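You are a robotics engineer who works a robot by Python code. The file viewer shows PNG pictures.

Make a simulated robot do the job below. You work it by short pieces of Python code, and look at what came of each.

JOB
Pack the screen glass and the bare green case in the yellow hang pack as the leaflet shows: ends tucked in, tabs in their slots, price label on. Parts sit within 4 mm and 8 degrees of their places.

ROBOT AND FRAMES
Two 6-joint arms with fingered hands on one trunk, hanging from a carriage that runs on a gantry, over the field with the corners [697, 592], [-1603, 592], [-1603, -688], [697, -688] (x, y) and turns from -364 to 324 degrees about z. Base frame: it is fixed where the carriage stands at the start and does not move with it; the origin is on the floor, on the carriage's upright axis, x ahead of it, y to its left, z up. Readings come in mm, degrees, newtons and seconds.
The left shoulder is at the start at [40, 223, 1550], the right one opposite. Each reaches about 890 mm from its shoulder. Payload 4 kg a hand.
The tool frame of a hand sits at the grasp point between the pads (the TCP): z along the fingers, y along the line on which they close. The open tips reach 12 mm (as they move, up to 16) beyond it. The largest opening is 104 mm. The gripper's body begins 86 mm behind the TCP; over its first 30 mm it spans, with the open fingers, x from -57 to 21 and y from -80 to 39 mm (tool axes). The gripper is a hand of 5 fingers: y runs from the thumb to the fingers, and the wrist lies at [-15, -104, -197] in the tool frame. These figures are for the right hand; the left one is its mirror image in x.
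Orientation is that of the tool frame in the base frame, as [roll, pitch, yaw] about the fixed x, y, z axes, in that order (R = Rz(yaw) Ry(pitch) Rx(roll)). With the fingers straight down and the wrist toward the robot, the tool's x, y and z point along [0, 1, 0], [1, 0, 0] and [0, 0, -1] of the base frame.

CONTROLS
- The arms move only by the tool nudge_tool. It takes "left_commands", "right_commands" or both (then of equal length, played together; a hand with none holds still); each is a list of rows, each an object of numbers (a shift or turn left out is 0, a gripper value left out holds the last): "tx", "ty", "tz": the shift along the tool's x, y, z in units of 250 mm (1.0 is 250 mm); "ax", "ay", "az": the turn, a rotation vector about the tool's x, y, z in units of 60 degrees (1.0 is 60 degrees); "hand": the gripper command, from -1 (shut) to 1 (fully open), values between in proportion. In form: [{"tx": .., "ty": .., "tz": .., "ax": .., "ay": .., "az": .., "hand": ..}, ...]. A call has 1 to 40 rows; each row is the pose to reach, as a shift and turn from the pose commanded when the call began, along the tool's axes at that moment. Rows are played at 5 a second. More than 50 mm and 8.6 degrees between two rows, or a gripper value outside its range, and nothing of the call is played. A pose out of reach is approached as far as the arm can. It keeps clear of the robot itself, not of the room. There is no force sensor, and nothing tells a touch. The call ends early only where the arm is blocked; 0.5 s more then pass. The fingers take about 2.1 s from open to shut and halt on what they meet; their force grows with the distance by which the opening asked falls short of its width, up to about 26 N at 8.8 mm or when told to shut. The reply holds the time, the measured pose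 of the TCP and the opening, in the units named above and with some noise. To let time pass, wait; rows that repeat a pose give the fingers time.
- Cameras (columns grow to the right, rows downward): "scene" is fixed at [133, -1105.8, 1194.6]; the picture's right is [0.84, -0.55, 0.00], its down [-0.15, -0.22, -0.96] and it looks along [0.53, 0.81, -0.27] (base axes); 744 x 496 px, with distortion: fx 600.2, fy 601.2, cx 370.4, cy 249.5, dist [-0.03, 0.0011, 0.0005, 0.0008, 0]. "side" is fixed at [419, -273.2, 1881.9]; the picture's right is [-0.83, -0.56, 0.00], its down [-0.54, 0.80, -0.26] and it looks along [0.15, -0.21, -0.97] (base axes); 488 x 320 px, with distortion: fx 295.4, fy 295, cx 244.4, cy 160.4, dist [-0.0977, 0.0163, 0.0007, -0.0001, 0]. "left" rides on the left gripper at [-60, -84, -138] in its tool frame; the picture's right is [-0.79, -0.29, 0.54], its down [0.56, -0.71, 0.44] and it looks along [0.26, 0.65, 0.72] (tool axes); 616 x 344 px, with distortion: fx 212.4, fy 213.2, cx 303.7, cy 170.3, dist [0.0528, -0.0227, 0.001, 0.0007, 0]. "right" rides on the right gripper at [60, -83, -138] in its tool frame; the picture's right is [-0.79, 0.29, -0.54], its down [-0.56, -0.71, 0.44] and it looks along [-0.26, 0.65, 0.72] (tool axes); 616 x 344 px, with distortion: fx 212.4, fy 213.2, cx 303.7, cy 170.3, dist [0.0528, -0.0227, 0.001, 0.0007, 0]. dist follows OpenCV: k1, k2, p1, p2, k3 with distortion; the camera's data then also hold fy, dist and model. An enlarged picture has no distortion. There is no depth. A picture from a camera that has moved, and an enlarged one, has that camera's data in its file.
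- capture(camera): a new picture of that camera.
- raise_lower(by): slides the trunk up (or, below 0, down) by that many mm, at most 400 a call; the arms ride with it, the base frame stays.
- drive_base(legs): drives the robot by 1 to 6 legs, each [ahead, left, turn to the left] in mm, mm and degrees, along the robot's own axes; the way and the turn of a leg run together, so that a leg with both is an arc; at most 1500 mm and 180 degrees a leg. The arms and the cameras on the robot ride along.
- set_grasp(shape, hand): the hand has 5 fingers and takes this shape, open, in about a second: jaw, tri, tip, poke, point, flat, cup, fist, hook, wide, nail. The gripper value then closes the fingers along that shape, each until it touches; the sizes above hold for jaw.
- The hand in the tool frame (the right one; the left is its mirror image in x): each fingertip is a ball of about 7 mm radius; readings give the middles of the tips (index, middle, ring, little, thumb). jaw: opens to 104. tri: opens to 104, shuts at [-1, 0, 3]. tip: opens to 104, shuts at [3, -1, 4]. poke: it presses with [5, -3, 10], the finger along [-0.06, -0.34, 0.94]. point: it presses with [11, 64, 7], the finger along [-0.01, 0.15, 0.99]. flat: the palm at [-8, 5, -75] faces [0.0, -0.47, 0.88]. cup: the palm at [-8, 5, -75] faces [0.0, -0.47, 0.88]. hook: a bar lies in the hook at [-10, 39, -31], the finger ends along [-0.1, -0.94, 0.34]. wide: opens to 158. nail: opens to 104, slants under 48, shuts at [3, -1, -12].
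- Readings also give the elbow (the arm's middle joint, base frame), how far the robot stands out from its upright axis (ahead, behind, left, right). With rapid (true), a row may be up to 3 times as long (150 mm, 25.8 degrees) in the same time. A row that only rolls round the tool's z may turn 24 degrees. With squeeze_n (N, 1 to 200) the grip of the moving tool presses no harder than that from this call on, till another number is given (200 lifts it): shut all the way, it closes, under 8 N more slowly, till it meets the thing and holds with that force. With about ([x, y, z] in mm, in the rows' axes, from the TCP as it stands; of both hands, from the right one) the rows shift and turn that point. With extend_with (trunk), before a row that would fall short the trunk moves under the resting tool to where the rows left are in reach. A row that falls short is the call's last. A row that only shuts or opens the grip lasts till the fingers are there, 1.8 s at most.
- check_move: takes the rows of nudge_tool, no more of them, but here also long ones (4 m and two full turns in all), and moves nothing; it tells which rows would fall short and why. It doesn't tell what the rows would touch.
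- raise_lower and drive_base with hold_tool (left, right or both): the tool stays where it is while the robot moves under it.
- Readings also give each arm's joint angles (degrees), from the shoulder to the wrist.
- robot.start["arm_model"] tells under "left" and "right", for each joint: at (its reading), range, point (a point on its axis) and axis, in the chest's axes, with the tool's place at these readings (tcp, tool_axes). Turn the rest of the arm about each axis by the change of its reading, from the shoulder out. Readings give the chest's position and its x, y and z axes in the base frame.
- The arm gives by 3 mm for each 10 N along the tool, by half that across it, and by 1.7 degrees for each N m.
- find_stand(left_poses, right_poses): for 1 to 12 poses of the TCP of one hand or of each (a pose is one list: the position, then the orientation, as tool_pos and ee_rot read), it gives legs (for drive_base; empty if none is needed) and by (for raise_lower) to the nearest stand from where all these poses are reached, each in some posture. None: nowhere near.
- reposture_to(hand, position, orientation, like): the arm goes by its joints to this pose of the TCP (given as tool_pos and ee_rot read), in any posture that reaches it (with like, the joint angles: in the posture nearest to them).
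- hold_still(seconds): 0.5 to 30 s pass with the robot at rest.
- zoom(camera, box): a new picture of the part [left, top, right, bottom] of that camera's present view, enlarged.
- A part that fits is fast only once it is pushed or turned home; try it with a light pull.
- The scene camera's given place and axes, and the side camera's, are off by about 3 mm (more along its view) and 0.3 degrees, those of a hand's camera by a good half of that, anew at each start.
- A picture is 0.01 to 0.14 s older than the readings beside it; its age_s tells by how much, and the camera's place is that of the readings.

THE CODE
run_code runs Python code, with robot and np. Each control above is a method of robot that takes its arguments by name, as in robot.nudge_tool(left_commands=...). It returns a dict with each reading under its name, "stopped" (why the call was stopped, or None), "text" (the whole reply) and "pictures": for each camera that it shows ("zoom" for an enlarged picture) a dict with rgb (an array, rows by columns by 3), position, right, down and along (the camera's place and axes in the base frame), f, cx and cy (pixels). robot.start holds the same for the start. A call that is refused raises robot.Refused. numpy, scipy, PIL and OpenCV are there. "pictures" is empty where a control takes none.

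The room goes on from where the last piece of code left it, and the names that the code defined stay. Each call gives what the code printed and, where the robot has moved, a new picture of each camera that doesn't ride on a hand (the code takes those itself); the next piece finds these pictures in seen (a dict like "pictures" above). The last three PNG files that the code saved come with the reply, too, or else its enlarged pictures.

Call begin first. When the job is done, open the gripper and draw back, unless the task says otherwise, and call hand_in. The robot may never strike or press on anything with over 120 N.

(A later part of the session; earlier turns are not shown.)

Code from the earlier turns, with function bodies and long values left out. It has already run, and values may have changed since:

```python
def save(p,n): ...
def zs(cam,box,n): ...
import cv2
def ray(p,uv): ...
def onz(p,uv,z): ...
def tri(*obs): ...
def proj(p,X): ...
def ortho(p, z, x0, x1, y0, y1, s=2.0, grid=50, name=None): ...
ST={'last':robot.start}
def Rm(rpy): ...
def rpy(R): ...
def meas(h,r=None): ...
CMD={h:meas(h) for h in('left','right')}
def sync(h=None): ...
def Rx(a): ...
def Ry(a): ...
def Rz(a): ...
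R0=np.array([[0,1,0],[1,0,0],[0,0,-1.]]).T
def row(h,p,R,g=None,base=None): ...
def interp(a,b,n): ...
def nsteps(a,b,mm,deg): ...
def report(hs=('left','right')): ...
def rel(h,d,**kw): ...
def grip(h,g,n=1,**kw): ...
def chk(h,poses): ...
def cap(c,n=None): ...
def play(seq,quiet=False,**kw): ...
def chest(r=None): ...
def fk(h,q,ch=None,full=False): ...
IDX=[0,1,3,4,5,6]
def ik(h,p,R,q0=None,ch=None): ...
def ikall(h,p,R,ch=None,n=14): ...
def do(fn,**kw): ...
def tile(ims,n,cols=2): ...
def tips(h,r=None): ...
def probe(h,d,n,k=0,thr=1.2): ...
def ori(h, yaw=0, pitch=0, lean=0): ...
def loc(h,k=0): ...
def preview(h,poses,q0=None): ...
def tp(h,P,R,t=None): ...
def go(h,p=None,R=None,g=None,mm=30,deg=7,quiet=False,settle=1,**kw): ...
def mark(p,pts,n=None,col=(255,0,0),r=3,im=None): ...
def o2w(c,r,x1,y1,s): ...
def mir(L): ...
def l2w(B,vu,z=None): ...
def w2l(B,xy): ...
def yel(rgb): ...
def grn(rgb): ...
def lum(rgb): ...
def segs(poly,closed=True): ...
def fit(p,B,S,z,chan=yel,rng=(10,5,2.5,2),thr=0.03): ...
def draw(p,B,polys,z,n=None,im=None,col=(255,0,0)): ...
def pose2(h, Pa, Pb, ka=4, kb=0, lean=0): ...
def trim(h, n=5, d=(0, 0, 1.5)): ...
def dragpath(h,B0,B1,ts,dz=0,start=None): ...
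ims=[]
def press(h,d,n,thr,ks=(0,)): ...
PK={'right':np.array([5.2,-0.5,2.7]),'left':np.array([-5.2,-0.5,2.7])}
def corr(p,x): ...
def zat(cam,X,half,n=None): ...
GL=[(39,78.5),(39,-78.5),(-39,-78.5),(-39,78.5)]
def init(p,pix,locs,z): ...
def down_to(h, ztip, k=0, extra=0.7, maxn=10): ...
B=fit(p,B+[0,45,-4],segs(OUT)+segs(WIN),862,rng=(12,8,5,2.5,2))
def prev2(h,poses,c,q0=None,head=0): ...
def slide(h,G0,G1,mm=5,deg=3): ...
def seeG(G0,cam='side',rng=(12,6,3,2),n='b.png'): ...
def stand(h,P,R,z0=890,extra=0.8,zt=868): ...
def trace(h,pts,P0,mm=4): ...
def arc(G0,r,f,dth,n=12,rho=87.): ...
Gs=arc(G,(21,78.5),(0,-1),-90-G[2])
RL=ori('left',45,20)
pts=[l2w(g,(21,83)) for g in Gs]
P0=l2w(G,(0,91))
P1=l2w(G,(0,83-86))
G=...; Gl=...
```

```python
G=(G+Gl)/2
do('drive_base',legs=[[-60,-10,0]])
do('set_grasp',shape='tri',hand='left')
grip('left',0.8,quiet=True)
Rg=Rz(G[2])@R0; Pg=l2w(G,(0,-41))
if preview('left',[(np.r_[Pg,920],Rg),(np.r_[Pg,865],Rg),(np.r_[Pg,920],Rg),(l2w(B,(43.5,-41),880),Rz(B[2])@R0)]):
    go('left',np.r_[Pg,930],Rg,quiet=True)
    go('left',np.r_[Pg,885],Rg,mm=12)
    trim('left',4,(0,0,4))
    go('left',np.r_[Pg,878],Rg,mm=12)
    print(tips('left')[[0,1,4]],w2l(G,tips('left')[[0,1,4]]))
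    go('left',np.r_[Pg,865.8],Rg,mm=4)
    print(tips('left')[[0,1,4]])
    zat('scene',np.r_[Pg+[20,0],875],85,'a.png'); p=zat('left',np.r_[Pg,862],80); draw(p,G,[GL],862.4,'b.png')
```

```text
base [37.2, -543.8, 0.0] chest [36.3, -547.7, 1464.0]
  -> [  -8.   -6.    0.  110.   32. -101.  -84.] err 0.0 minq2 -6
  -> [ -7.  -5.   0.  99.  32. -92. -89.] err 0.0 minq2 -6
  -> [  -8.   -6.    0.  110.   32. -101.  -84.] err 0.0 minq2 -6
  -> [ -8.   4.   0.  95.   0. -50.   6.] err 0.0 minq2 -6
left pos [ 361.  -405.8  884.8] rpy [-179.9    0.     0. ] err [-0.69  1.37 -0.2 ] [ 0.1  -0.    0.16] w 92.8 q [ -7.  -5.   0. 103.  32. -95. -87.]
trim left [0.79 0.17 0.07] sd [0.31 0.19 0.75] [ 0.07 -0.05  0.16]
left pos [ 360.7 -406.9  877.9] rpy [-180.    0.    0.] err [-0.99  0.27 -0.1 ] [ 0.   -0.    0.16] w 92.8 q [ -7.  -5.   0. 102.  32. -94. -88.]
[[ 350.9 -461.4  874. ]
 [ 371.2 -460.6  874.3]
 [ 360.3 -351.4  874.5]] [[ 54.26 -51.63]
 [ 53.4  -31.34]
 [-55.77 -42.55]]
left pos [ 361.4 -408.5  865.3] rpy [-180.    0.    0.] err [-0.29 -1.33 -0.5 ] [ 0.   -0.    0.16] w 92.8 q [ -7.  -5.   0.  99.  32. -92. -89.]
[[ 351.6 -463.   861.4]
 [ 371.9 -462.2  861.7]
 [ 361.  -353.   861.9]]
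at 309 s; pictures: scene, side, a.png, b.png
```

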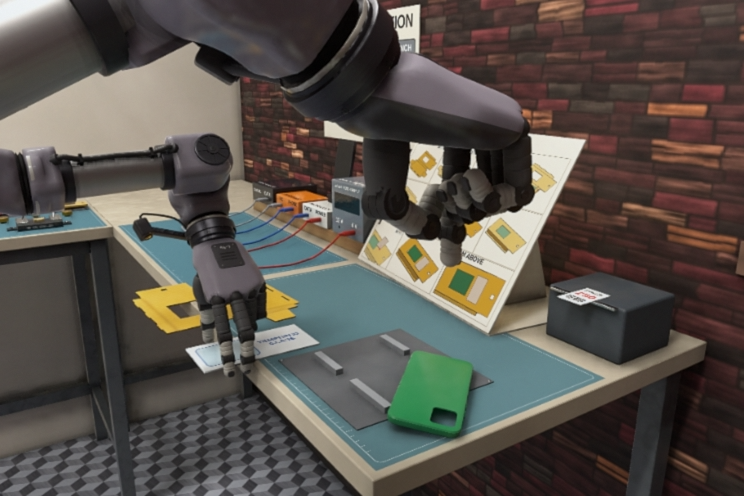

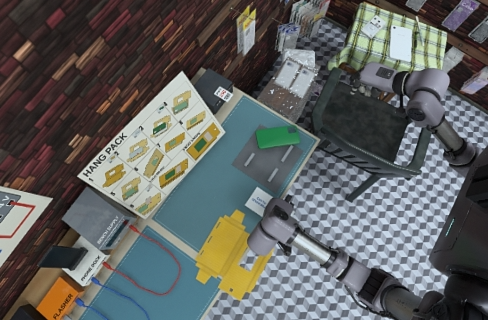

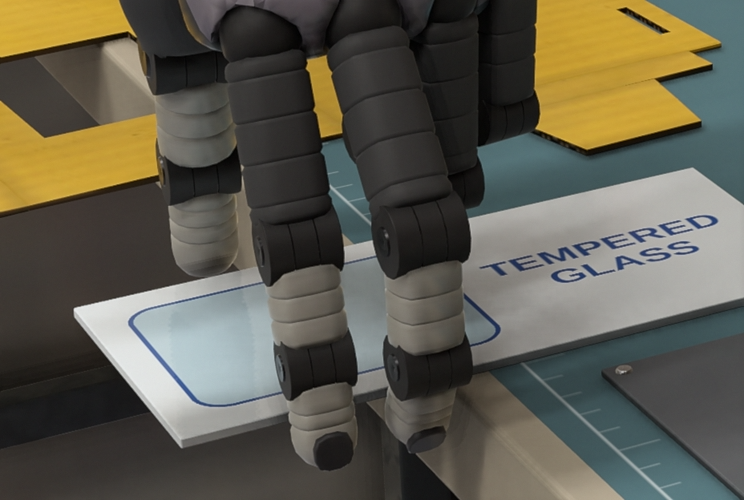

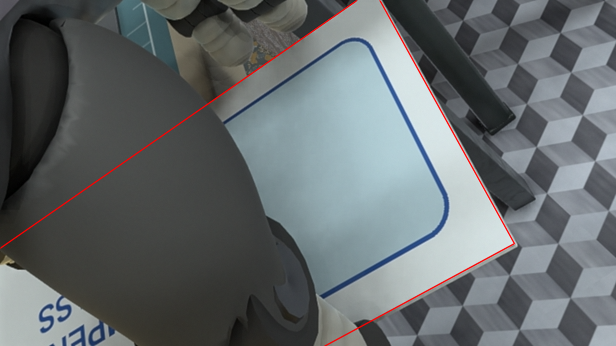

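```python
def fing(h): print(h,'w',ST['last'][h+'_grip_width'],np.array(ST['last'][h+'_fingertips'])[[0,1,4]].tolist())
grip('left',0.58,quiet=True,squeeze_n=12); fing('left')
grip('left',0.40,n=2,quiet=True); fing('left')
a=zat('scene',np.r_[Pg+[40,0],870],100)['rgb']
rel('left',[0,0,5],mm=1.5); fing('left')
b=zat('scene',np.r_[Pg+[40,0],870],100)['rgb']
tile([a,b],'a.png')
```

```text
left w 81.3 [[-9.8, 47.7, 4.1], [9.0, 47.8, 4.3], [0.1, -49.7, 3.2]]
left w 61.8 [[-9.7, 39.3, 4.7], [10.0, 39.7, 4.0], [0.1, -32.3, 2.5]]
left pos [ 360.3 -407.3  872.1] rpy [-179.9    0.     0. ] err [-1.39 -0.13  1.3 ] [ 0.1  -0.    0.16] w 74.4 q [ -7.  -5.   0. 100.  32. -93. -89.]
left w 74.4 [[-8.7, 42.7, 3.8], [9.6, 42.9, 4.1], [-0.9, -44.0, 2.9]]
at 313 s; pictures: scene, side, a.png
```

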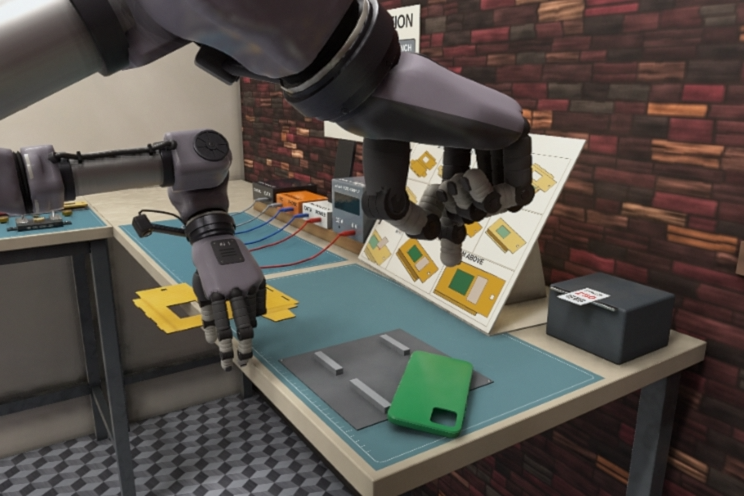

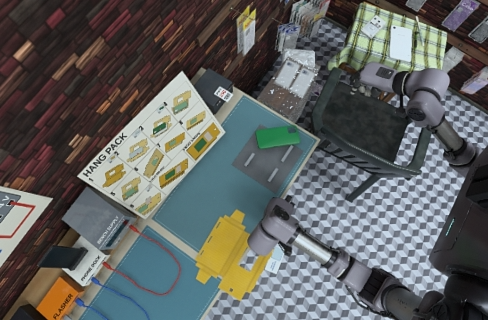

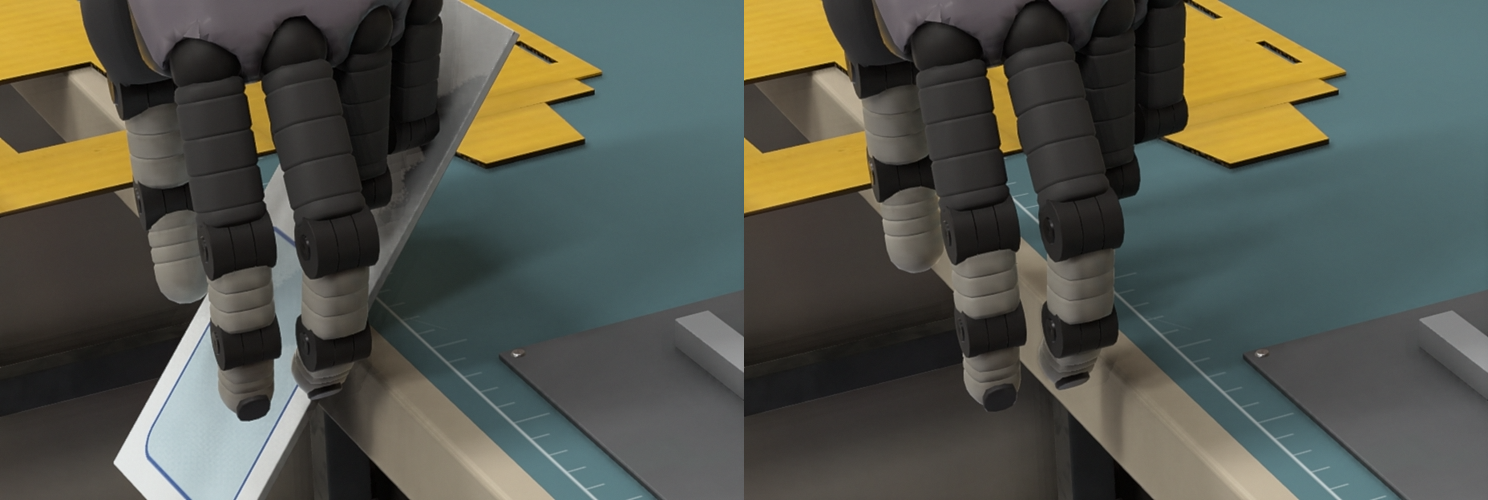

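```python
do('hold_still',seconds=1.5)
rel('left',[0,0,60],quiet=True)
cap('left','a.png'); cap('right','b.png')
zs('side',[210,190,370,320],'c.png')
```

```text
at 315 s; pictures: scene, side, a.png, b.png, c.png
```

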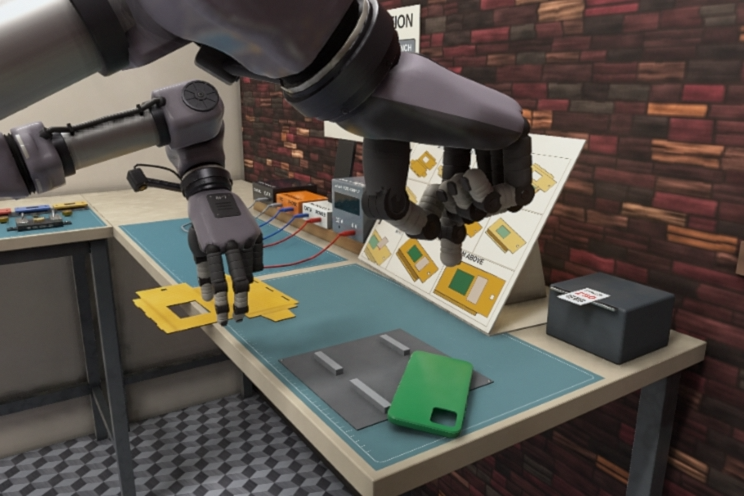

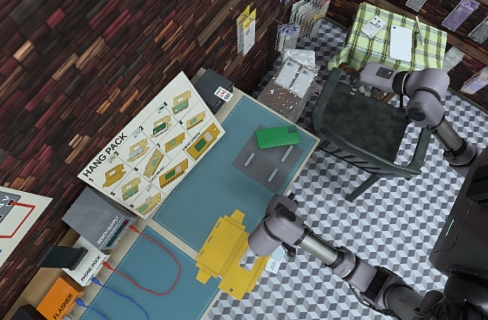

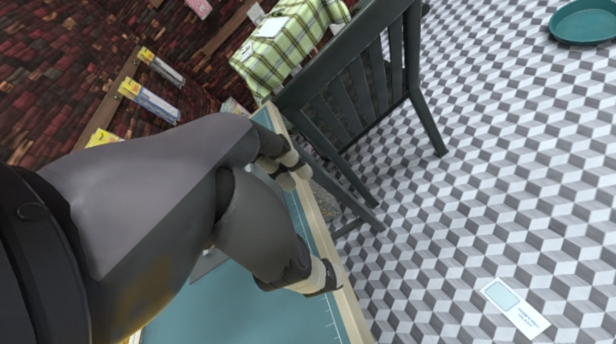

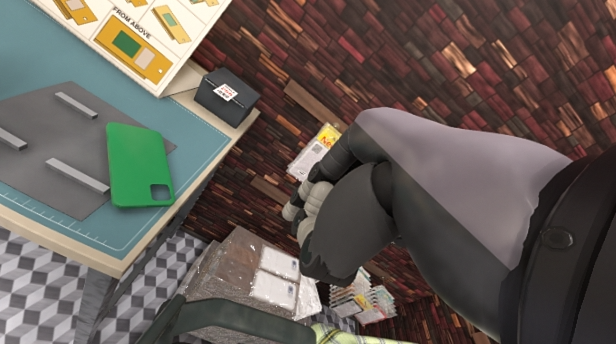

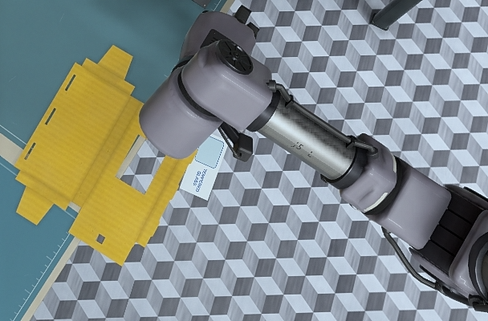

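```python
go('left',[330,-330,1000],ori('left',60,0),quiet=True)
p=cap('left','b.png')
X=onz(robot.zoom(camera='side',box=[210,190,370,320])['pictures']['zoom'],(203,168),2); print(X)
p=zat('left',X,200,'a.png')
np.set_printoptions(precision=0)
for cz in (830,):
  ch=(np.array([0,0,cz]),np.eye(3))
  for (x,y) in ((150,-60),(250,-60),(300,-60),(200,-130),(280,-130),(200,0),(200,-220),(300,-220)):
   for pitch in(-20,0,20):
    s=''
    for yaw in (0,30,60,90):
        q,e=ik('right',np.array([x,y,8.]),ori('right',yaw,pitch,0),[0,0,0,40,60,-30,-90],ch)
        s+=' | %d:'%yaw+(str(q[IDX]) if e<1 else ' -')
    print(x,y,pitch,s)
np.set_printoptions(precision=2)
```

```text
[ 192.16 -267.62    2.  ]
150 -60 -20  | 0: - | 30:[-14. -19.  41. -34. -15.  -5.] | 60:[-13. -19.  46.  -7. -26. -59.] | 90:[-10. -19.  45.  -3. -35. -91.]
150 -60 0  | 0:[-20. -18.  50.  50.  13. -65.] | 30:[-20. -13.  57.  60. -11. -94.] | 60:[ -16.  -10.   55.   49.  -31. -105.] | 90:[  -9.  -10.   48.   38.  -48. -119.]
150 -60 20  | 0: - | 30: - | 60: - | 90: -
250 -60 -20  | 0: - | 30:[  2. -17.  26. -33. -16.  -1.] | 60:[  5. -18.  29.  -7. -25. -54.] | 90:[ 10. -17.  23.  -0. -32. -87.]
250 -60 0  | 0:[  -8.  -13.   48.   99.    9. -108.] | 30:[ -7. -14.  46.  42. -10. -75.] | 60:[  -1.  -10.   42.   47.  -31. -100.] | 90: -
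250 -60 20  | 0: - | 30: - | 60: - | 90: -
300 -60 -20  | 0:[  22.   -9.    5.  139.   14. -139.] | 30: - | 60: - | 90: -
300 -60 0  | 0:[   0.  -13.   39.   97.   10. -105.] | 30:[  2. -13.  36.  44.  -9. -75.] | 60:[  13.   -9.   23.   57.  -28. -109.] | 90: -
300 -60 20  | 0: - | 30: - | 60: - | 90: -
200 -130 -20  | 0:[-11. -13.  42. -41. -17.  34.] | 30:[-10. -13.  48.  -8. -23. -27.] | 60:[ -8. -12.  50.   6. -33. -67.] | 90:[ -5. -12.  47.   7. -42. -96.]
200 -130 0  | 0:[ -18.   -4.   56.  126.    3. -129.] | 30:[-16.  -6.  58.  55. -16. -83.] | 60:[ -10.   -3.   54.   54.  -37. -104.] | 90:[  -1.   -3.   44.   45.  -52. -122.]
200 -130 20  | 0: - | 30: - | 60: - | 90: -
280 -130 -20  | 0:[  2. -12.  28. -42. -17.  38.] | 30:[  4. -12.  33.  -8. -22. -23.] | 60:[  7. -11.  33.   7. -31. -65.] | 90:[ 12. -11.  26.  10. -37. -96.]
280 -130 0  | 0:[  -6.   -3.   46.  141.    3. -143.] | 30:[ -5.  -6.  48.  49. -16. -77.] | 60:[   3.   -3.   39.   55.  -36. -104.] | 90: -
280 -130 20  | 0: - | 30: - | 60: - | 90: -
200 0 -20  | 0: - | 30:[ -1. -19.  18. -80. -10.  46.] | 60:[  1. -22.  23. -27. -17. -36.] | 90:[  6. -23.  18. -14. -25. -75.]
200 0 0  | 0:[ -7. -22.  33.  51.  21. -65.] | 30:[-11. -18.  45.  50.  -5. -87.] | 60:[  -6.  -16.   43.   43.  -26. -101.] | 90:[   4.  -15.   30.   36.  -39. -118.]
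200 0 20  | 0: - | 30: - | 60: - | 90: -
200 -220 -20  | 0:[-12.  -5.  50. -12. -21.   9.] | 30:[-11.  -4.  54.  11. -29. -40.] | 60:[ -9.  -3.  54.  20. -38. -75.] | 90:[  -6.   -3.   52.   19.  -47. -104.]
200 -220 0  | 0: - | 30:[-16.   4.  58.  69. -22. -89.] | 60:[  -9.    7.   51.   66.  -41. -110.] | 90:[   1.    6.   39.   55.  -56. -129.]
200 -220 20  | 0: - | 30: - | 60: - | 90: -
300 -220 -20  | 0:[  5.  -5.  32. -13. -20.  11.] | 30:[  6.  -3.  35.  11. -27. -39.] | 60:[ 10.  -2.  31.  22. -35. -77.] | 90:[  18.   -3.   19.   24.  -39. -108.]
300 -220 0  | 0: - | 30:[ -1.   3.  45.  64. -22. -85.] | 60: - | 90: -
300 -220 20  | 0: - | 30: - | 60: - | 90: -
at 317 s; pictures: scene, side, b.png, a.png
```

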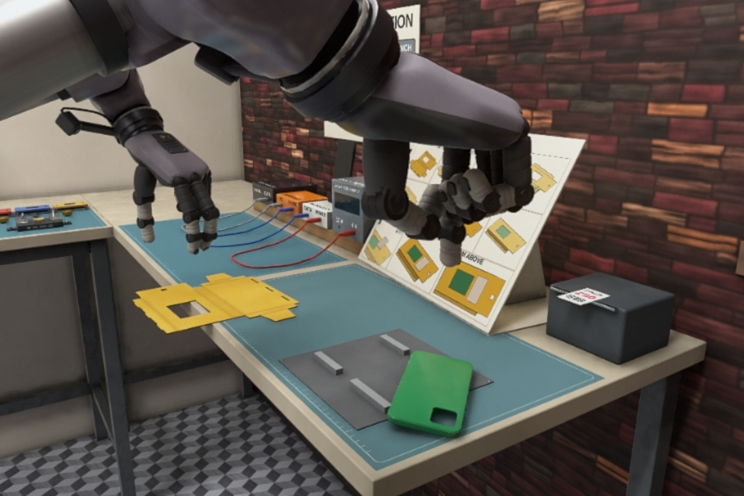

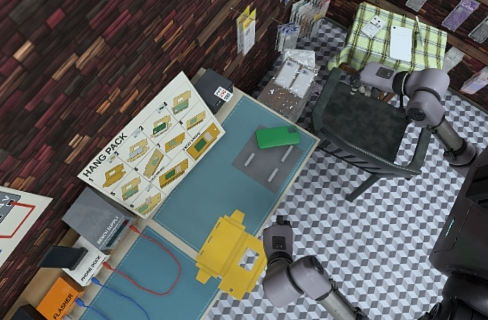

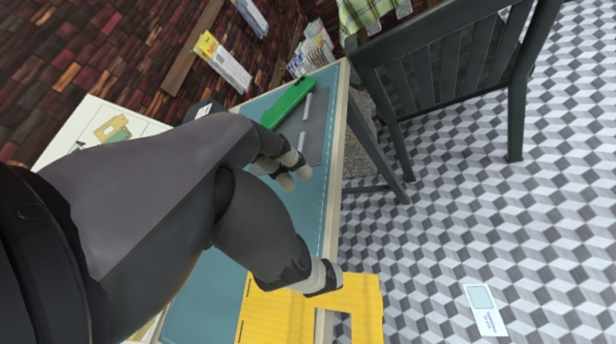

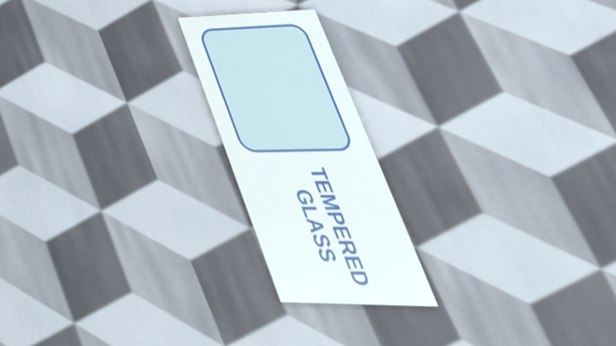

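```python
GF=init(p,[(179,17),(315,10),(438,306),(281,302)],[(39,-78.5),(-39,-78.5),(-39,78.5),(39,78.5)],2.4)
go('left',[400,-300,1100],ori('left',30,0),quiet=True)
do('drive_base',legs=[[-200,0,0]])
do('raise_lower',by=90)
go('left',[330,-380,1185],ori('left',15,0))
ims=[]
def sideview(h,half=62,dz=14,n=None):
    c=meas(h)[0]+[0,0,dz]; q=zat('scene',c,half); return mark(q,tips(h)[[0,4]],n)
for sh,g in (('tri',0.5),('nail',-0.1),('nail',-0.5),('nail',-0.85)):
    if ST['last']['left_shape']!=sh: do('set_grasp',shape=sh,hand='left')
    grip('left',g,n=2,quiet=True,squeeze_n=200); fing('left'); ims.append(sideview('left'))
tile(ims,'a.png')
```

```text
init [ 192.98 -278.38   11.06] 0.5900614992133342
base [-162.7, -546.6, -0.4] chest [-162.3, -546.6, 1462.9]
base [-166.1, -547.0, -0.5] chest [-163.0, -546.6, 1554.3]
STOPPED None
left pos [ 283.2 -350.8 1187.8] rpy [180.    0.   69.2] err [-46.8  29.2   2.8] [-0.  -0.  -5.8] w 74.5 q [  5. -11.   0. 127.   2. -97. -22.]
Traceback (most recent call last):
  File "code64", line 6, in <module>
    go('left',[330,-380,1185],ori('left',15,0))
    ~~^^^^^^^^^^^^^^^^^^^^^^^^^^^^^^^^^^^^^^^^^
  File "code17", line 5, in go
    return play({h:[(a,c,g) for a,c in s]},quiet=quiet,**kw)
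  File "code8", line 15, in play
    raise RuntimeError('stopped')
RuntimeError: stopped
at 323 s; pictures: scene, side
```

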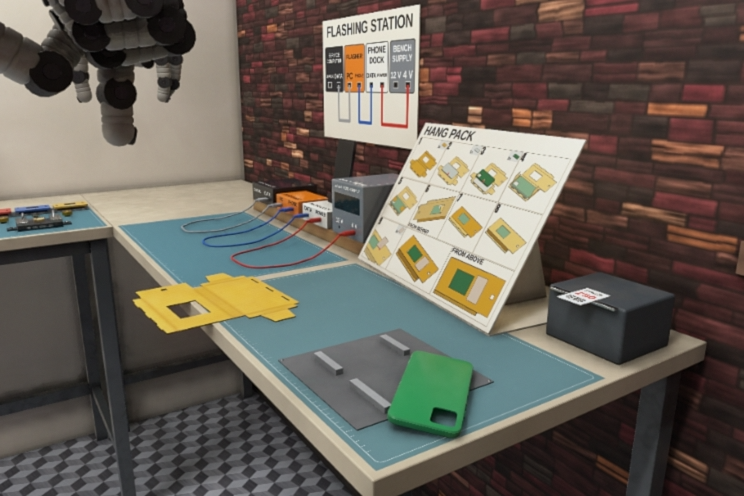

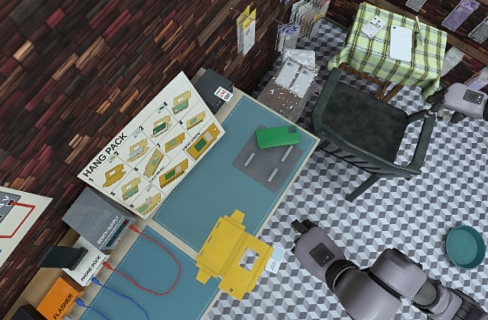

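```python
go('left',[240,-250,1180],ori('left',25,0),quiet=True)
T=(np.array([260,-840,1192.]),ori('right',-24,0))
if preview('right',[T]):
    go('right',*T)
    ims=[]
    def sideview(h,half=62,dz=14,n=None):
        c=meas(h)[0]+[0,0,dz]; q=zat('scene',c,half); return mark(q,tips(h)[[0,4]],n)
    for sh,g in (('tri',0.5),('nail',-0.1),('nail',-0.5),('nail',-0.85)):
        if ST['last']['right_shape']!=sh: do('set_grasp',shape=sh,hand='right')
        grip('right',g,n=2,quiet=True,squeeze_n=200); fing('right'); ims.append(sideview('right'))
    tile(ims,'a.png')
```

```text
-> [  1.  -7.   0. 128. -19. -92.  15.] err 0.0 minq2 -7
right pos [ 259.5 -839.5 1193. ] rpy [-180.     0.2   65.9] err [-0.5  0.5  1. ] [-0.18  0.08 -0.1 ] w 0.0 q [  1.  -7.   0. 128. -20. -93.  14.]
right w 80.0 [[9.8, 45.5, 3.7], [-10.4, 44.5, 3.2], [0.1, -44.7, 4.0]]
right w 47.7 [[9.0, 29.6, -12.1], [-10.2, -3.2, -46.8], [0.3, -31.3, -13.3]]
right w 26.5 [[8.5, 19.5, -12.3], [-10.2, -3.2, -46.8], [0.4, -21.6, -12.9]]
right w 8.0 [[6.8, 9.3, -11.6], [-10.2, -3.2, -46.8], [0.5, -11.8, -12.3]]
at 335 s; pictures: scene, side, a.png
```

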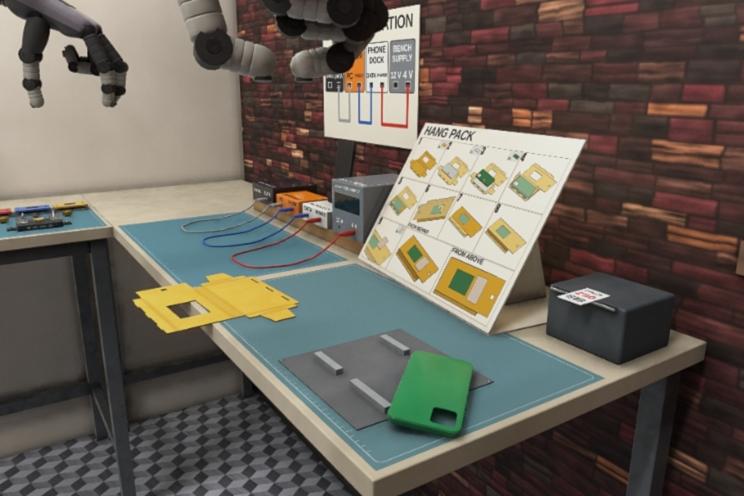

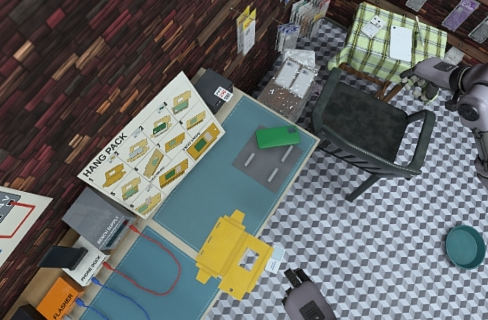

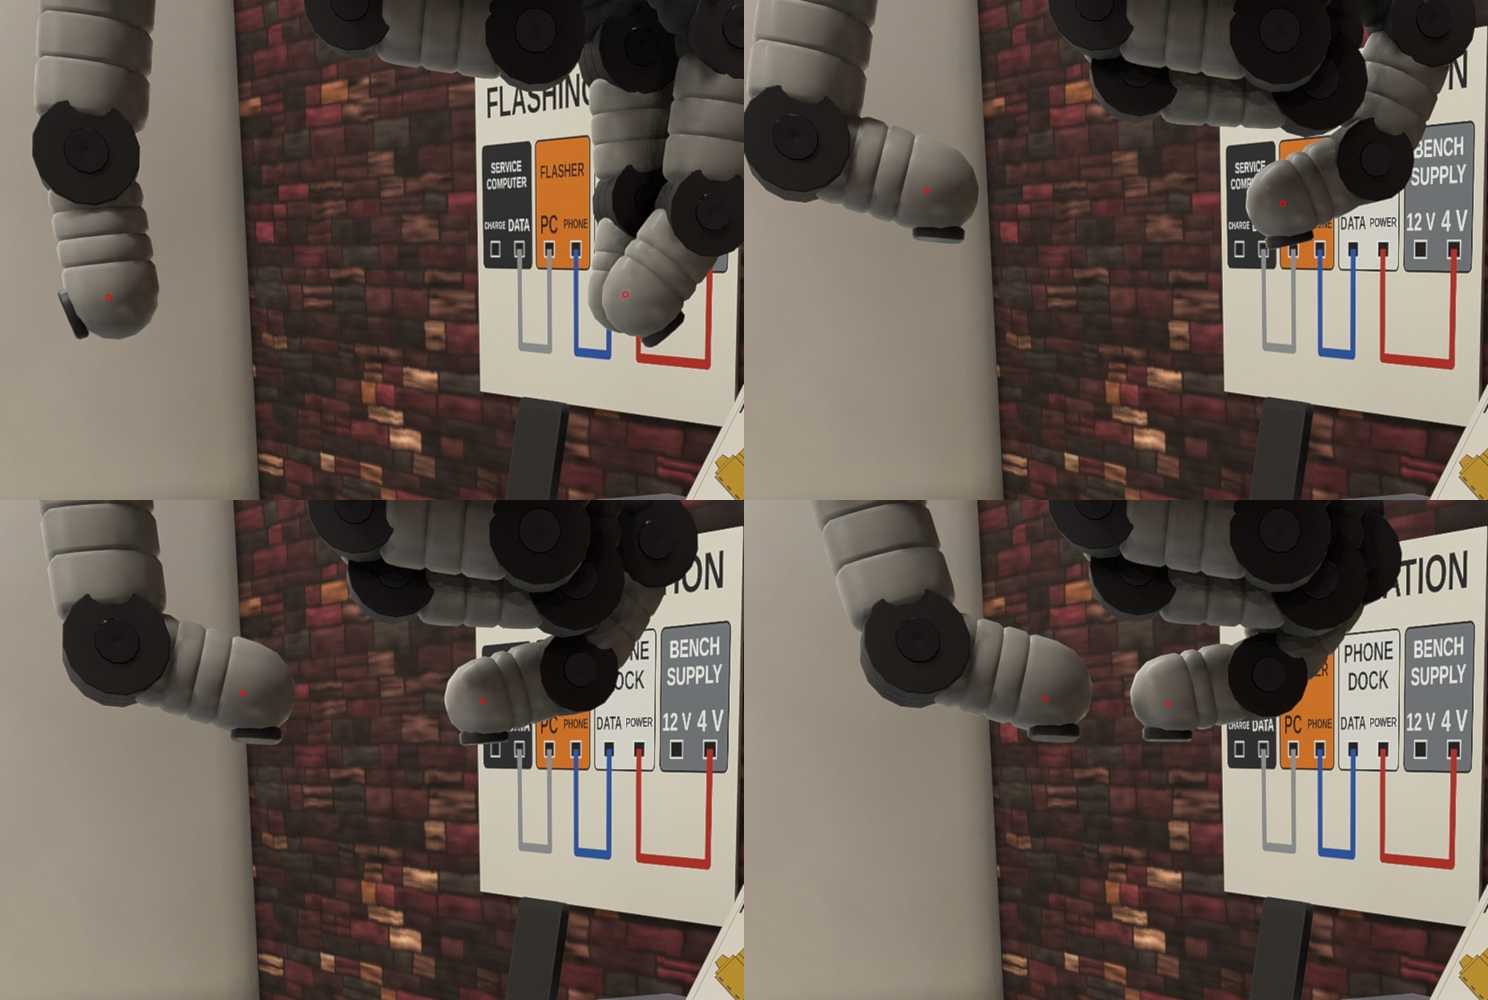

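```python
ims=[]
for g in (0.05,0.15,0.25,0.35,0.45,0.55):
    grip('right',g,n=2,quiet=True); fing('right'); ims.append(sideview('right',half=72,dz=6)[80:420])
tile(ims,'a.png')
```

```text
right w 54.1 [[8.0, 32.7, -8.4], [-10.2, -3.2, -46.8], [-0.4, -34.8, -8.8]]
right w 60.2 [[8.5, 35.8, -4.2], [-10.2, -3.2, -46.8], [0.6, -37.9, -5.6]]
right w 64.7 [[8.9, 37.8, -1.1], [-10.2, -3.2, -46.8], [-0.7, -39.3, -2.5]]
right w 71.0 [[9.5, 41.3, 2.9], [-10.2, -3.2, -46.8], [-0.5, -42.9, 2.3]]
right w 76.3 [[9.2, 43.2, 4.1], [-10.2, -3.2, -46.8], [0.6, -45.6, 3.2]]
right w 81.2 [[9.6, 45.3, 3.9], [-10.2, -3.2, -46.8], [-0.4, -47.9, 3.1]]
at 340 s; pictures: scene, side, a.png
```

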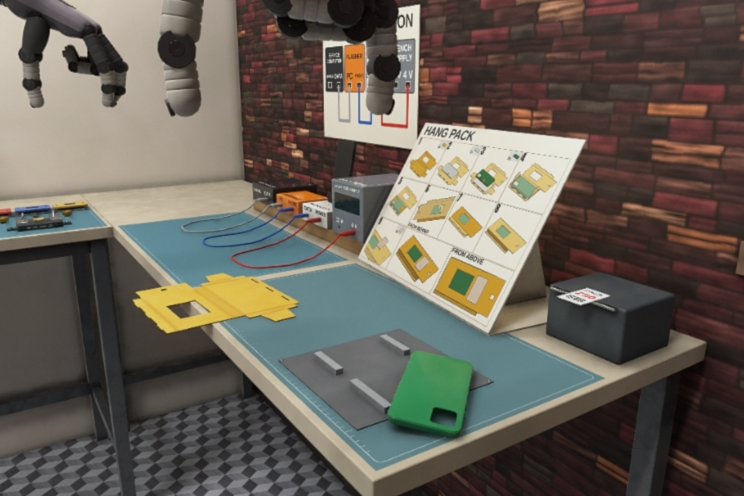

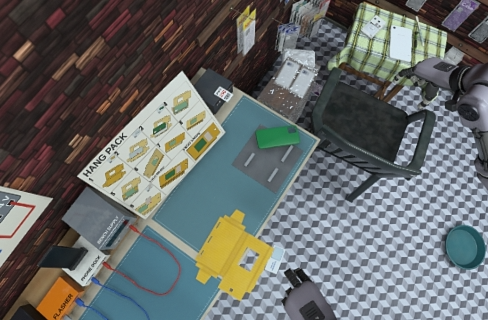

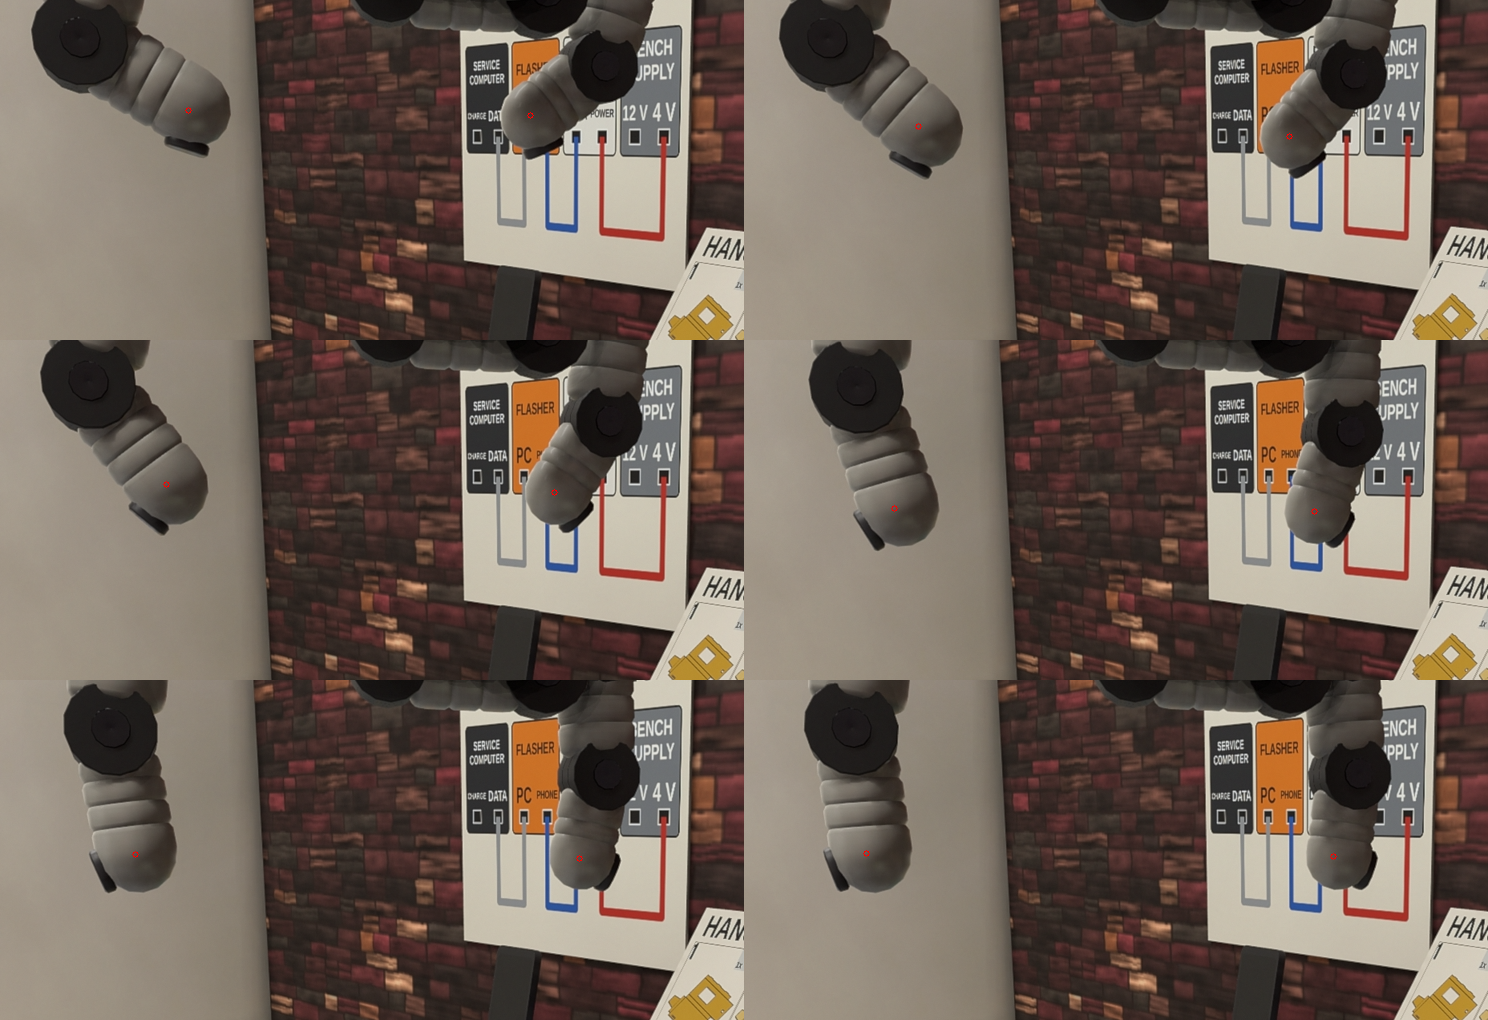

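```python
print(onz(seen['scene'],(108,228),860),onz(seen['scene'],(0,241),860))
print('chair',[onz(seen['side'],q,z) for q,z in (((348,198),0),((420,175),850),((318,135),850),((466,247),0))])
go('right',[230,-810,1150],ori('right',20,0))
do('drive_base',legs=[[0,480,0]])
c=chest()[0]
for h,s in (('right',-1),('left',1)):
    preview(h,[(c+[380,s*250,-560],ori(h,30,0)),(c+[240,s*190,-740],ori(h,30,0)),(c+[230,s*190,-820],ori(h,27,0))])
```

```text
[366.31 417.83 860.  ] [137.52 419.68 860.  ]
chair [array([   7.38, -858.37,    0.  ]), array([   6.41, -820.89,  850.  ]), array([ 402.84, -737.19,  850.  ]), array([ -814.93, -1018.48,     0.  ])]
right pos [ 230.6 -809.9 1150.5] rpy [179.9   0.  109.9] err [0.6 0.1 0.5] [ 0.03 -0.09 -0.1 ] w 81.2 q [ -9.  10.   0. 133.  19. -86. -10.]
base [-159.9, -61.8, -0.3] chest [-160.2, -61.7, 1554.5]
  -> [-14.   7.   0. 109.  25. -62. -32.] err 0.0 minq2 7
  -> [-24.  -3.   0.  83.  33. -31. -57.] err 0.0 minq2 -3
  -> [-13.  -1.   0.  57.  58. -19. -79.] err 0.0 minq2 -3
  -> [-15.   7.   0. 110.  25. -62. -31.] err 0.0 minq2 7
  -> [-24.  -2.   0.  83.  33. -30. -56.] err 0.0 minq2 -2
  -> [-13.  -0.   0.  57.  58. -18. -79.] err 0.0 minq2 -2
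at 346 s; pictures: scene, side
```

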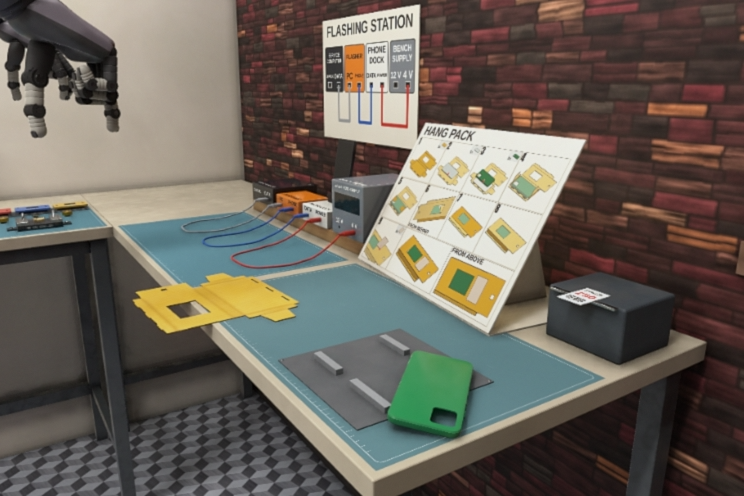

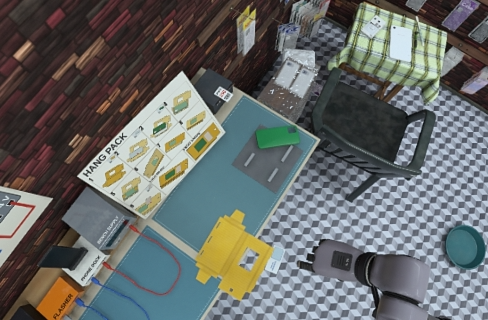

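```python
def go2(T,mm=30,deg=7,settle=1,gs=None,**kw):
    n=max(nsteps(CMD[h],(np.array(b[0],float),b[1]),mm,deg) for h,b in T.items())
    seq={}
    for h,b in T.items():
        s=interp(CMD[h],(np.array(b[0],float),b[1]),n); s+=[s[-1]]*settle
        seq[h]=[(a,R,(gs or {}).get(h)) for a,R in s]
    return play(seq,**kw)
go2({h:(c+[340,s*250,-560],ori(h,30,0)) for h,s in (('right',-1),('left',1))})
go2({h:(c+[240,s*200,-740],ori(h,30,0)) for h,s in (('right',-1),('left',1))})
print(ST['last']['stands out'],ST['last']['left_elbow'],ST['last']['right_elbow'],ST['last']['trunk travel left (down, up)'])
```

```text
right pos [ 178.6 -311.5  994.7] rpy [-179.8    0.2  120. ] err [-1.2  0.2  0.2] [-0.27  0.07 -0.  ] w 81.2 q [-21.   7.   0. 115.  25. -61. -32.]
left pos [179.2 190.7 993.6] rpy [-179.6   -0.2   59.7] err [-0.6  2.4 -0.9] [ 0.37  0.25 -0.3 ] w 74.5 q [-22.   9.   0. 115.  26. -60. -31.]
right pos [  78.6 -264.1  814.5] rpy [-179.9    0.2  120. ] err [-1.2 -2.4  0. ] [-0.22 -0.01 -0.  ] w 81.2 q [-24.  -1.   0.  84.  34. -31. -56.]
left pos [ 78.1 142.2 813.4] rpy [-179.7   -0.2   59.7] err [-1.7  3.9 -1.1] [ 0.32  0.16 -0.3 ] w 74.5 q [-24.  -1.   0.  84.  34. -31. -56.]
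[310.0, 142.0, 323.0, 322.0] [-233.1, 161.8, 1230.1] [-231.2, -278.3, 1227.5] [-726.0, 74.0]
at 350 s; pictures: scene, side
```

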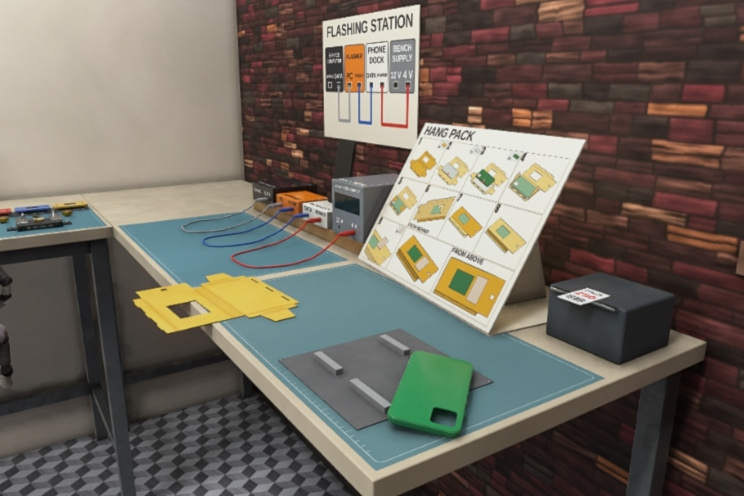

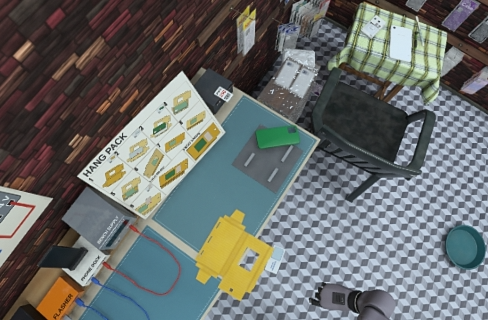

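```python
do('raise_lower',by=-400)
a=cap('right')['rgb'];b=cap('left')['rgb']
do('raise_lower',by=-280)
report()
tile([a,b,cap('right')['rgb'],cap('left')['rgb']],'a.png')
print(ST['last']['stands out'],ST['last']['trunk travel left (down, up)'])
```

```text
base [-159.9, -61.4, -0.3] chest [-159.7, -59.8, 1156.7]
base [-159.9, -61.4, -0.3] chest [-160.6, -60.2, 874.5]
left pos [ 78.5 142.  134.2] rpy [-179.6   -0.2   59.7] err [0. 0. 0.] [0. 0. 0.] w 74.5 q [-24.  -1.   0.  83.  34. -31. -56.]
right pos [  78.7 -264.8  135.2] rpy [-179.8    0.2  120. ] err [0. 0. 0.] [0. 0. 0.] w 81.2 q [-24.  -1.   0.  83.  35. -31. -57.]
[310.0, 141.0, 323.0, 322.0] [-46.0, 754.0]
at 359 s; pictures: scene, side, a.png
```

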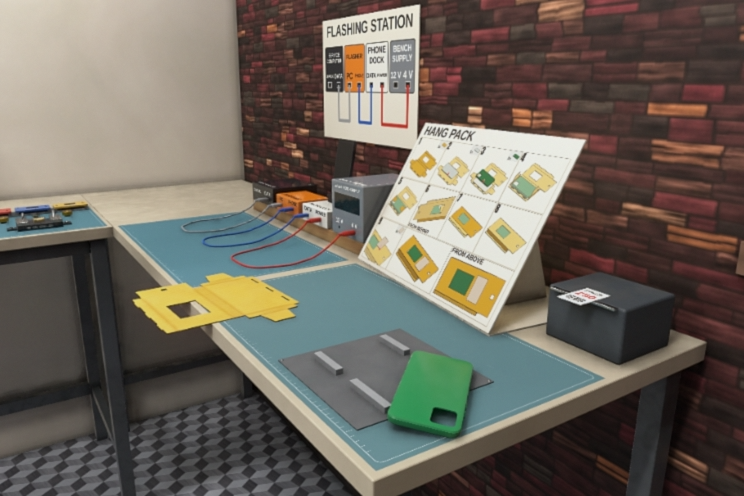

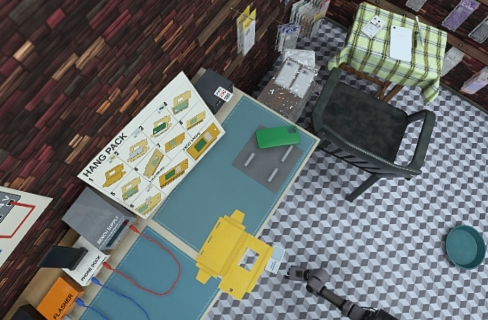

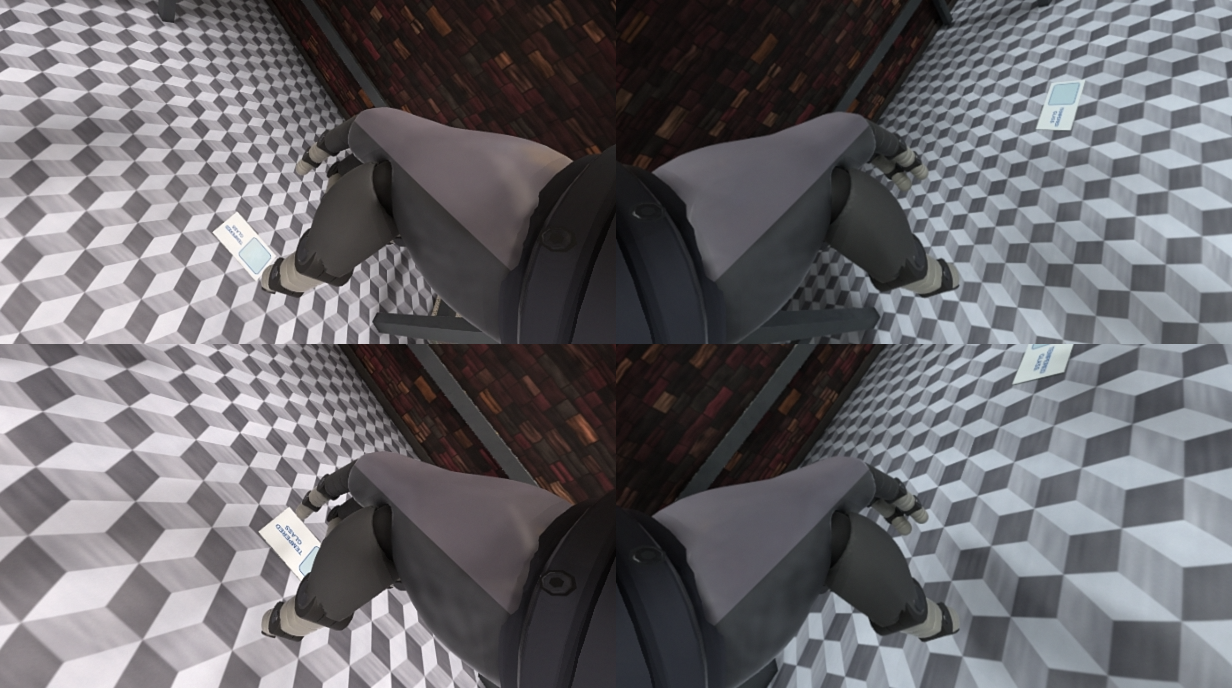

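```python
do('drive_base',legs=[[170,15,0],[0,0,-15]])
do('raise_lower',by=-44)
report()
c,Rc=chest()
TL=(c+Rc@[200,130,-740],Rc@ori('left',55,0))
TR=(c+Rc@[230,-300,-720],Rc@ori('right',35,0))
print(TL[0],TR[0])
if preview('left',[TL]) and preview('right',[TR]):
    go2({'left':TL,'right':TR})
pl=zat('left',np.r_[GF[:2],2],130); pr=zat('right',np.r_[GF[:2],2],130)
Ga=fit(pl,GF,segs(GL),2.4,chan=lum,rng=(6,3,2)); Gb=fit(pr,GF,segs(GL),2.4,chan=lum,rng=(6,3,2))
tile([draw(pl,Ga,[GL],2.4),draw(pr,Gb,[GL],2.4)],'a.png')
```

```text
base [9.1, -48.4, -15.3] chest [11.1, -47.3, 874.9]
base [9.2, -48.4, -15.3] chest [9.2, -47.4, 831.7]
left pos [294.5  86.5  90.5] rpy [-179.7   -0.2   44.8] err [0. 0. 0.] [0. 0. 0.] w 74.5 q [-24.  -1.   0.  83.  35. -31. -56.]
right pos [ 187.4 -304.5   90.2] rpy [-179.8    0.1  105. ] err [0. 0. 0.] [0. 0. 0.] w 81.2 q [-24.  -1.   0.  83.  34. -31. -56.]
[236.51  24.96  91.7 ] [ 151.49 -397.64  111.7 ]
  -> [-25.  -6.   0.  84.  37. -45. -82.] err 0.0 minq2 -6
  -> [-26.  15.   0.  87.  53. -35. -63.] err 0.0 minq2 4
left pos [236.1  24.3  89.1] rpy [179.9   0.   19.7] err [-0.41 -0.66 -2.6 ] [-0.09 -0.03  0.07] w 74.5 q [-25.  -6.   0.  84.  37. -45. -82.]
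right pos [ 152.  -396.2  111.3] rpy [179.7   0.  109.5] err [ 0.51  1.44 -0.4 ] [ 0.1  -0.28 -0.13] w 81.2 q [-27.  15.   0.  87.  54. -35. -63.]
fit [ 194.95 -278.12   11.29] n 172 of 182 med 0.04
fit [ 193.7  -276.1    11.32] n 176 of 182 med 0.2
at 366 s; pictures: scene, side, a.png
```

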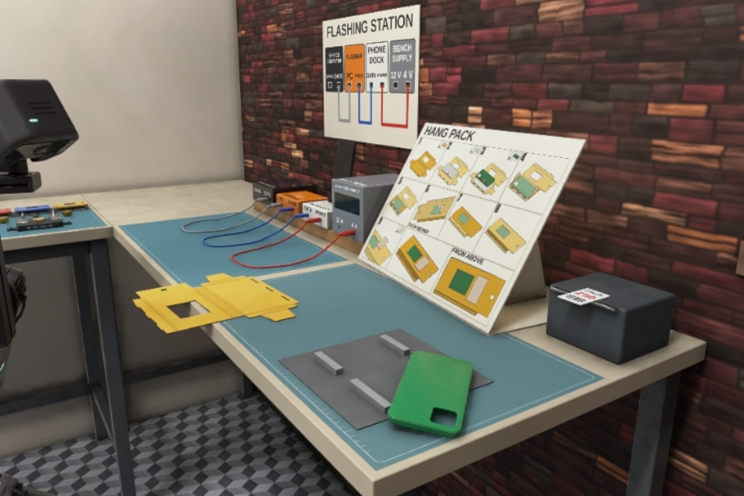

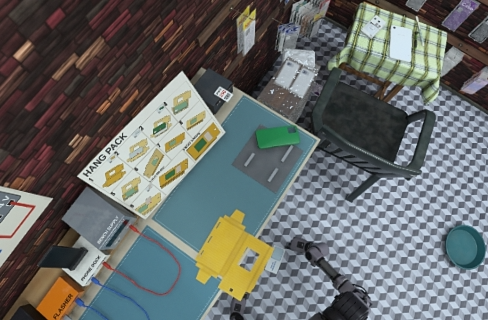

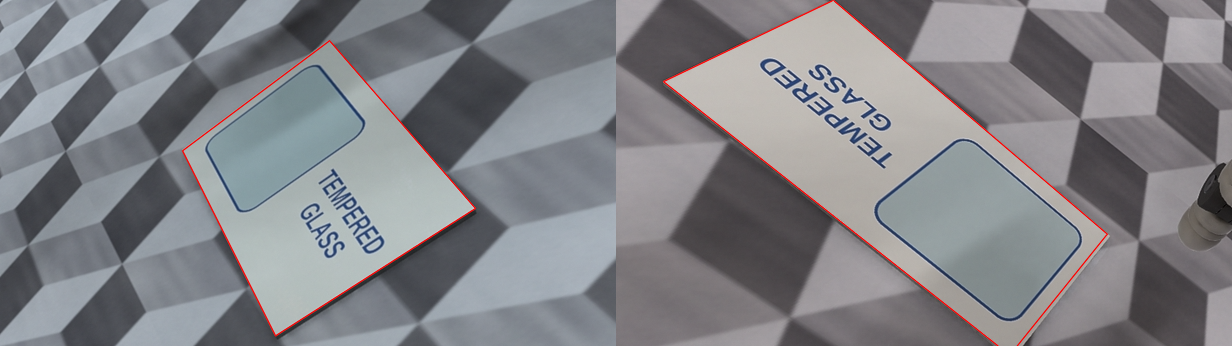

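```python
GF=(Ga+Gb)/2
grip('right',0.33,n=2,quiet=True); fing('right')
def pinchpose(g,z,u=0,ang=7,mid=(4.4,-0.6)):
    R=Rz(g[2]-ang)@R0; return (np.r_[l2w(g,(0,u)),z]-R@np.r_[mid,0],R)
T=pinchpose(GF,40)
preview('right',[T,pinchpose(GF,6)])
go('right',*T)
go('right',*pinchpose(GF,20),mm=10)
trim('right',4,(0,0,3))
go('right',*pinchpose(GF,15),mm=10)
def views(X,hl=70,hr=70,n='a.png',G_=None,z=2.4):
    pl=zat('left',X,hl); pr=zat('right',X,hr); ims=[]
    for q in(pl,pr):
        im=q['rgb'].copy()
        if G_ is not None: im=draw(q,G_,[GL],z)
        ims.append(cv2.resize(im,None,fx=1.5,fy=1.5,interpolation=cv2.INTER_CUBIC))
    tile(ims,n,cols=1); return pl,pr
pl,pr=views(np.r_[GF[:2],10],G_=GF)
g1=fit(pr,GF,segs(GL),2.4,chan=lum,rng=(3,2))
print(w2l(GF,tips('right')[[0,4]]),w2l(g1,tips('right')[[0,4]]),tips('right')[[0,4],2])
```

```text
right w 69.6 [[9.3, 40.2, 3.0], [-10.2, -3.2, -46.8], [0.1, -41.9, 1.0]]
  -> [-18.  -5.   0.  66.  33. -16. -52.] err 0.0 minq2 -5
  -> [-11.  -3.   0.  53.  54. -12. -72.] err 0.0 minq2 -5
right pos [ 194.5 -279.    40. ] rpy [180.   -0.1  94.5] err [-0.75  2.45  0.  ] [0.1  0.01 0.19] w 69.6 q [-18.  -5.   0.  66.  33. -16. -53.]
right pos [ 194.3 -280.4   19.9] rpy [180.   -0.1  94.5] err [-0.95  1.05 -0.1 ] [0.1  0.01 0.19] w 69.6 q [-15.  -4.   0.  59.  43. -13. -62.]
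trim right [ 0.5  -0.65  0.03] sd [0.81 0.64 0.22] [0.1  0.01 0.19]
right pos [ 194.8 -281.1   15.1] rpy [-180.    -0.1   94. ] err [-0.45  0.35  0.1 ] [ 0.1   0.01 -0.31] w 69.6 q [-14.  -4.   0.  57.  46. -12. -64.]
fit [ 175.65 -185.13   11.33] n 18 of 182 med 0.03
[[ 40.74   0.11]
 [-41.86   1.42]] [[ 40.99 -93.76]
 [-41.62 -92.42]] [12.12 14.1 ]
at 373 s; pictures: scene, side, a.png
```

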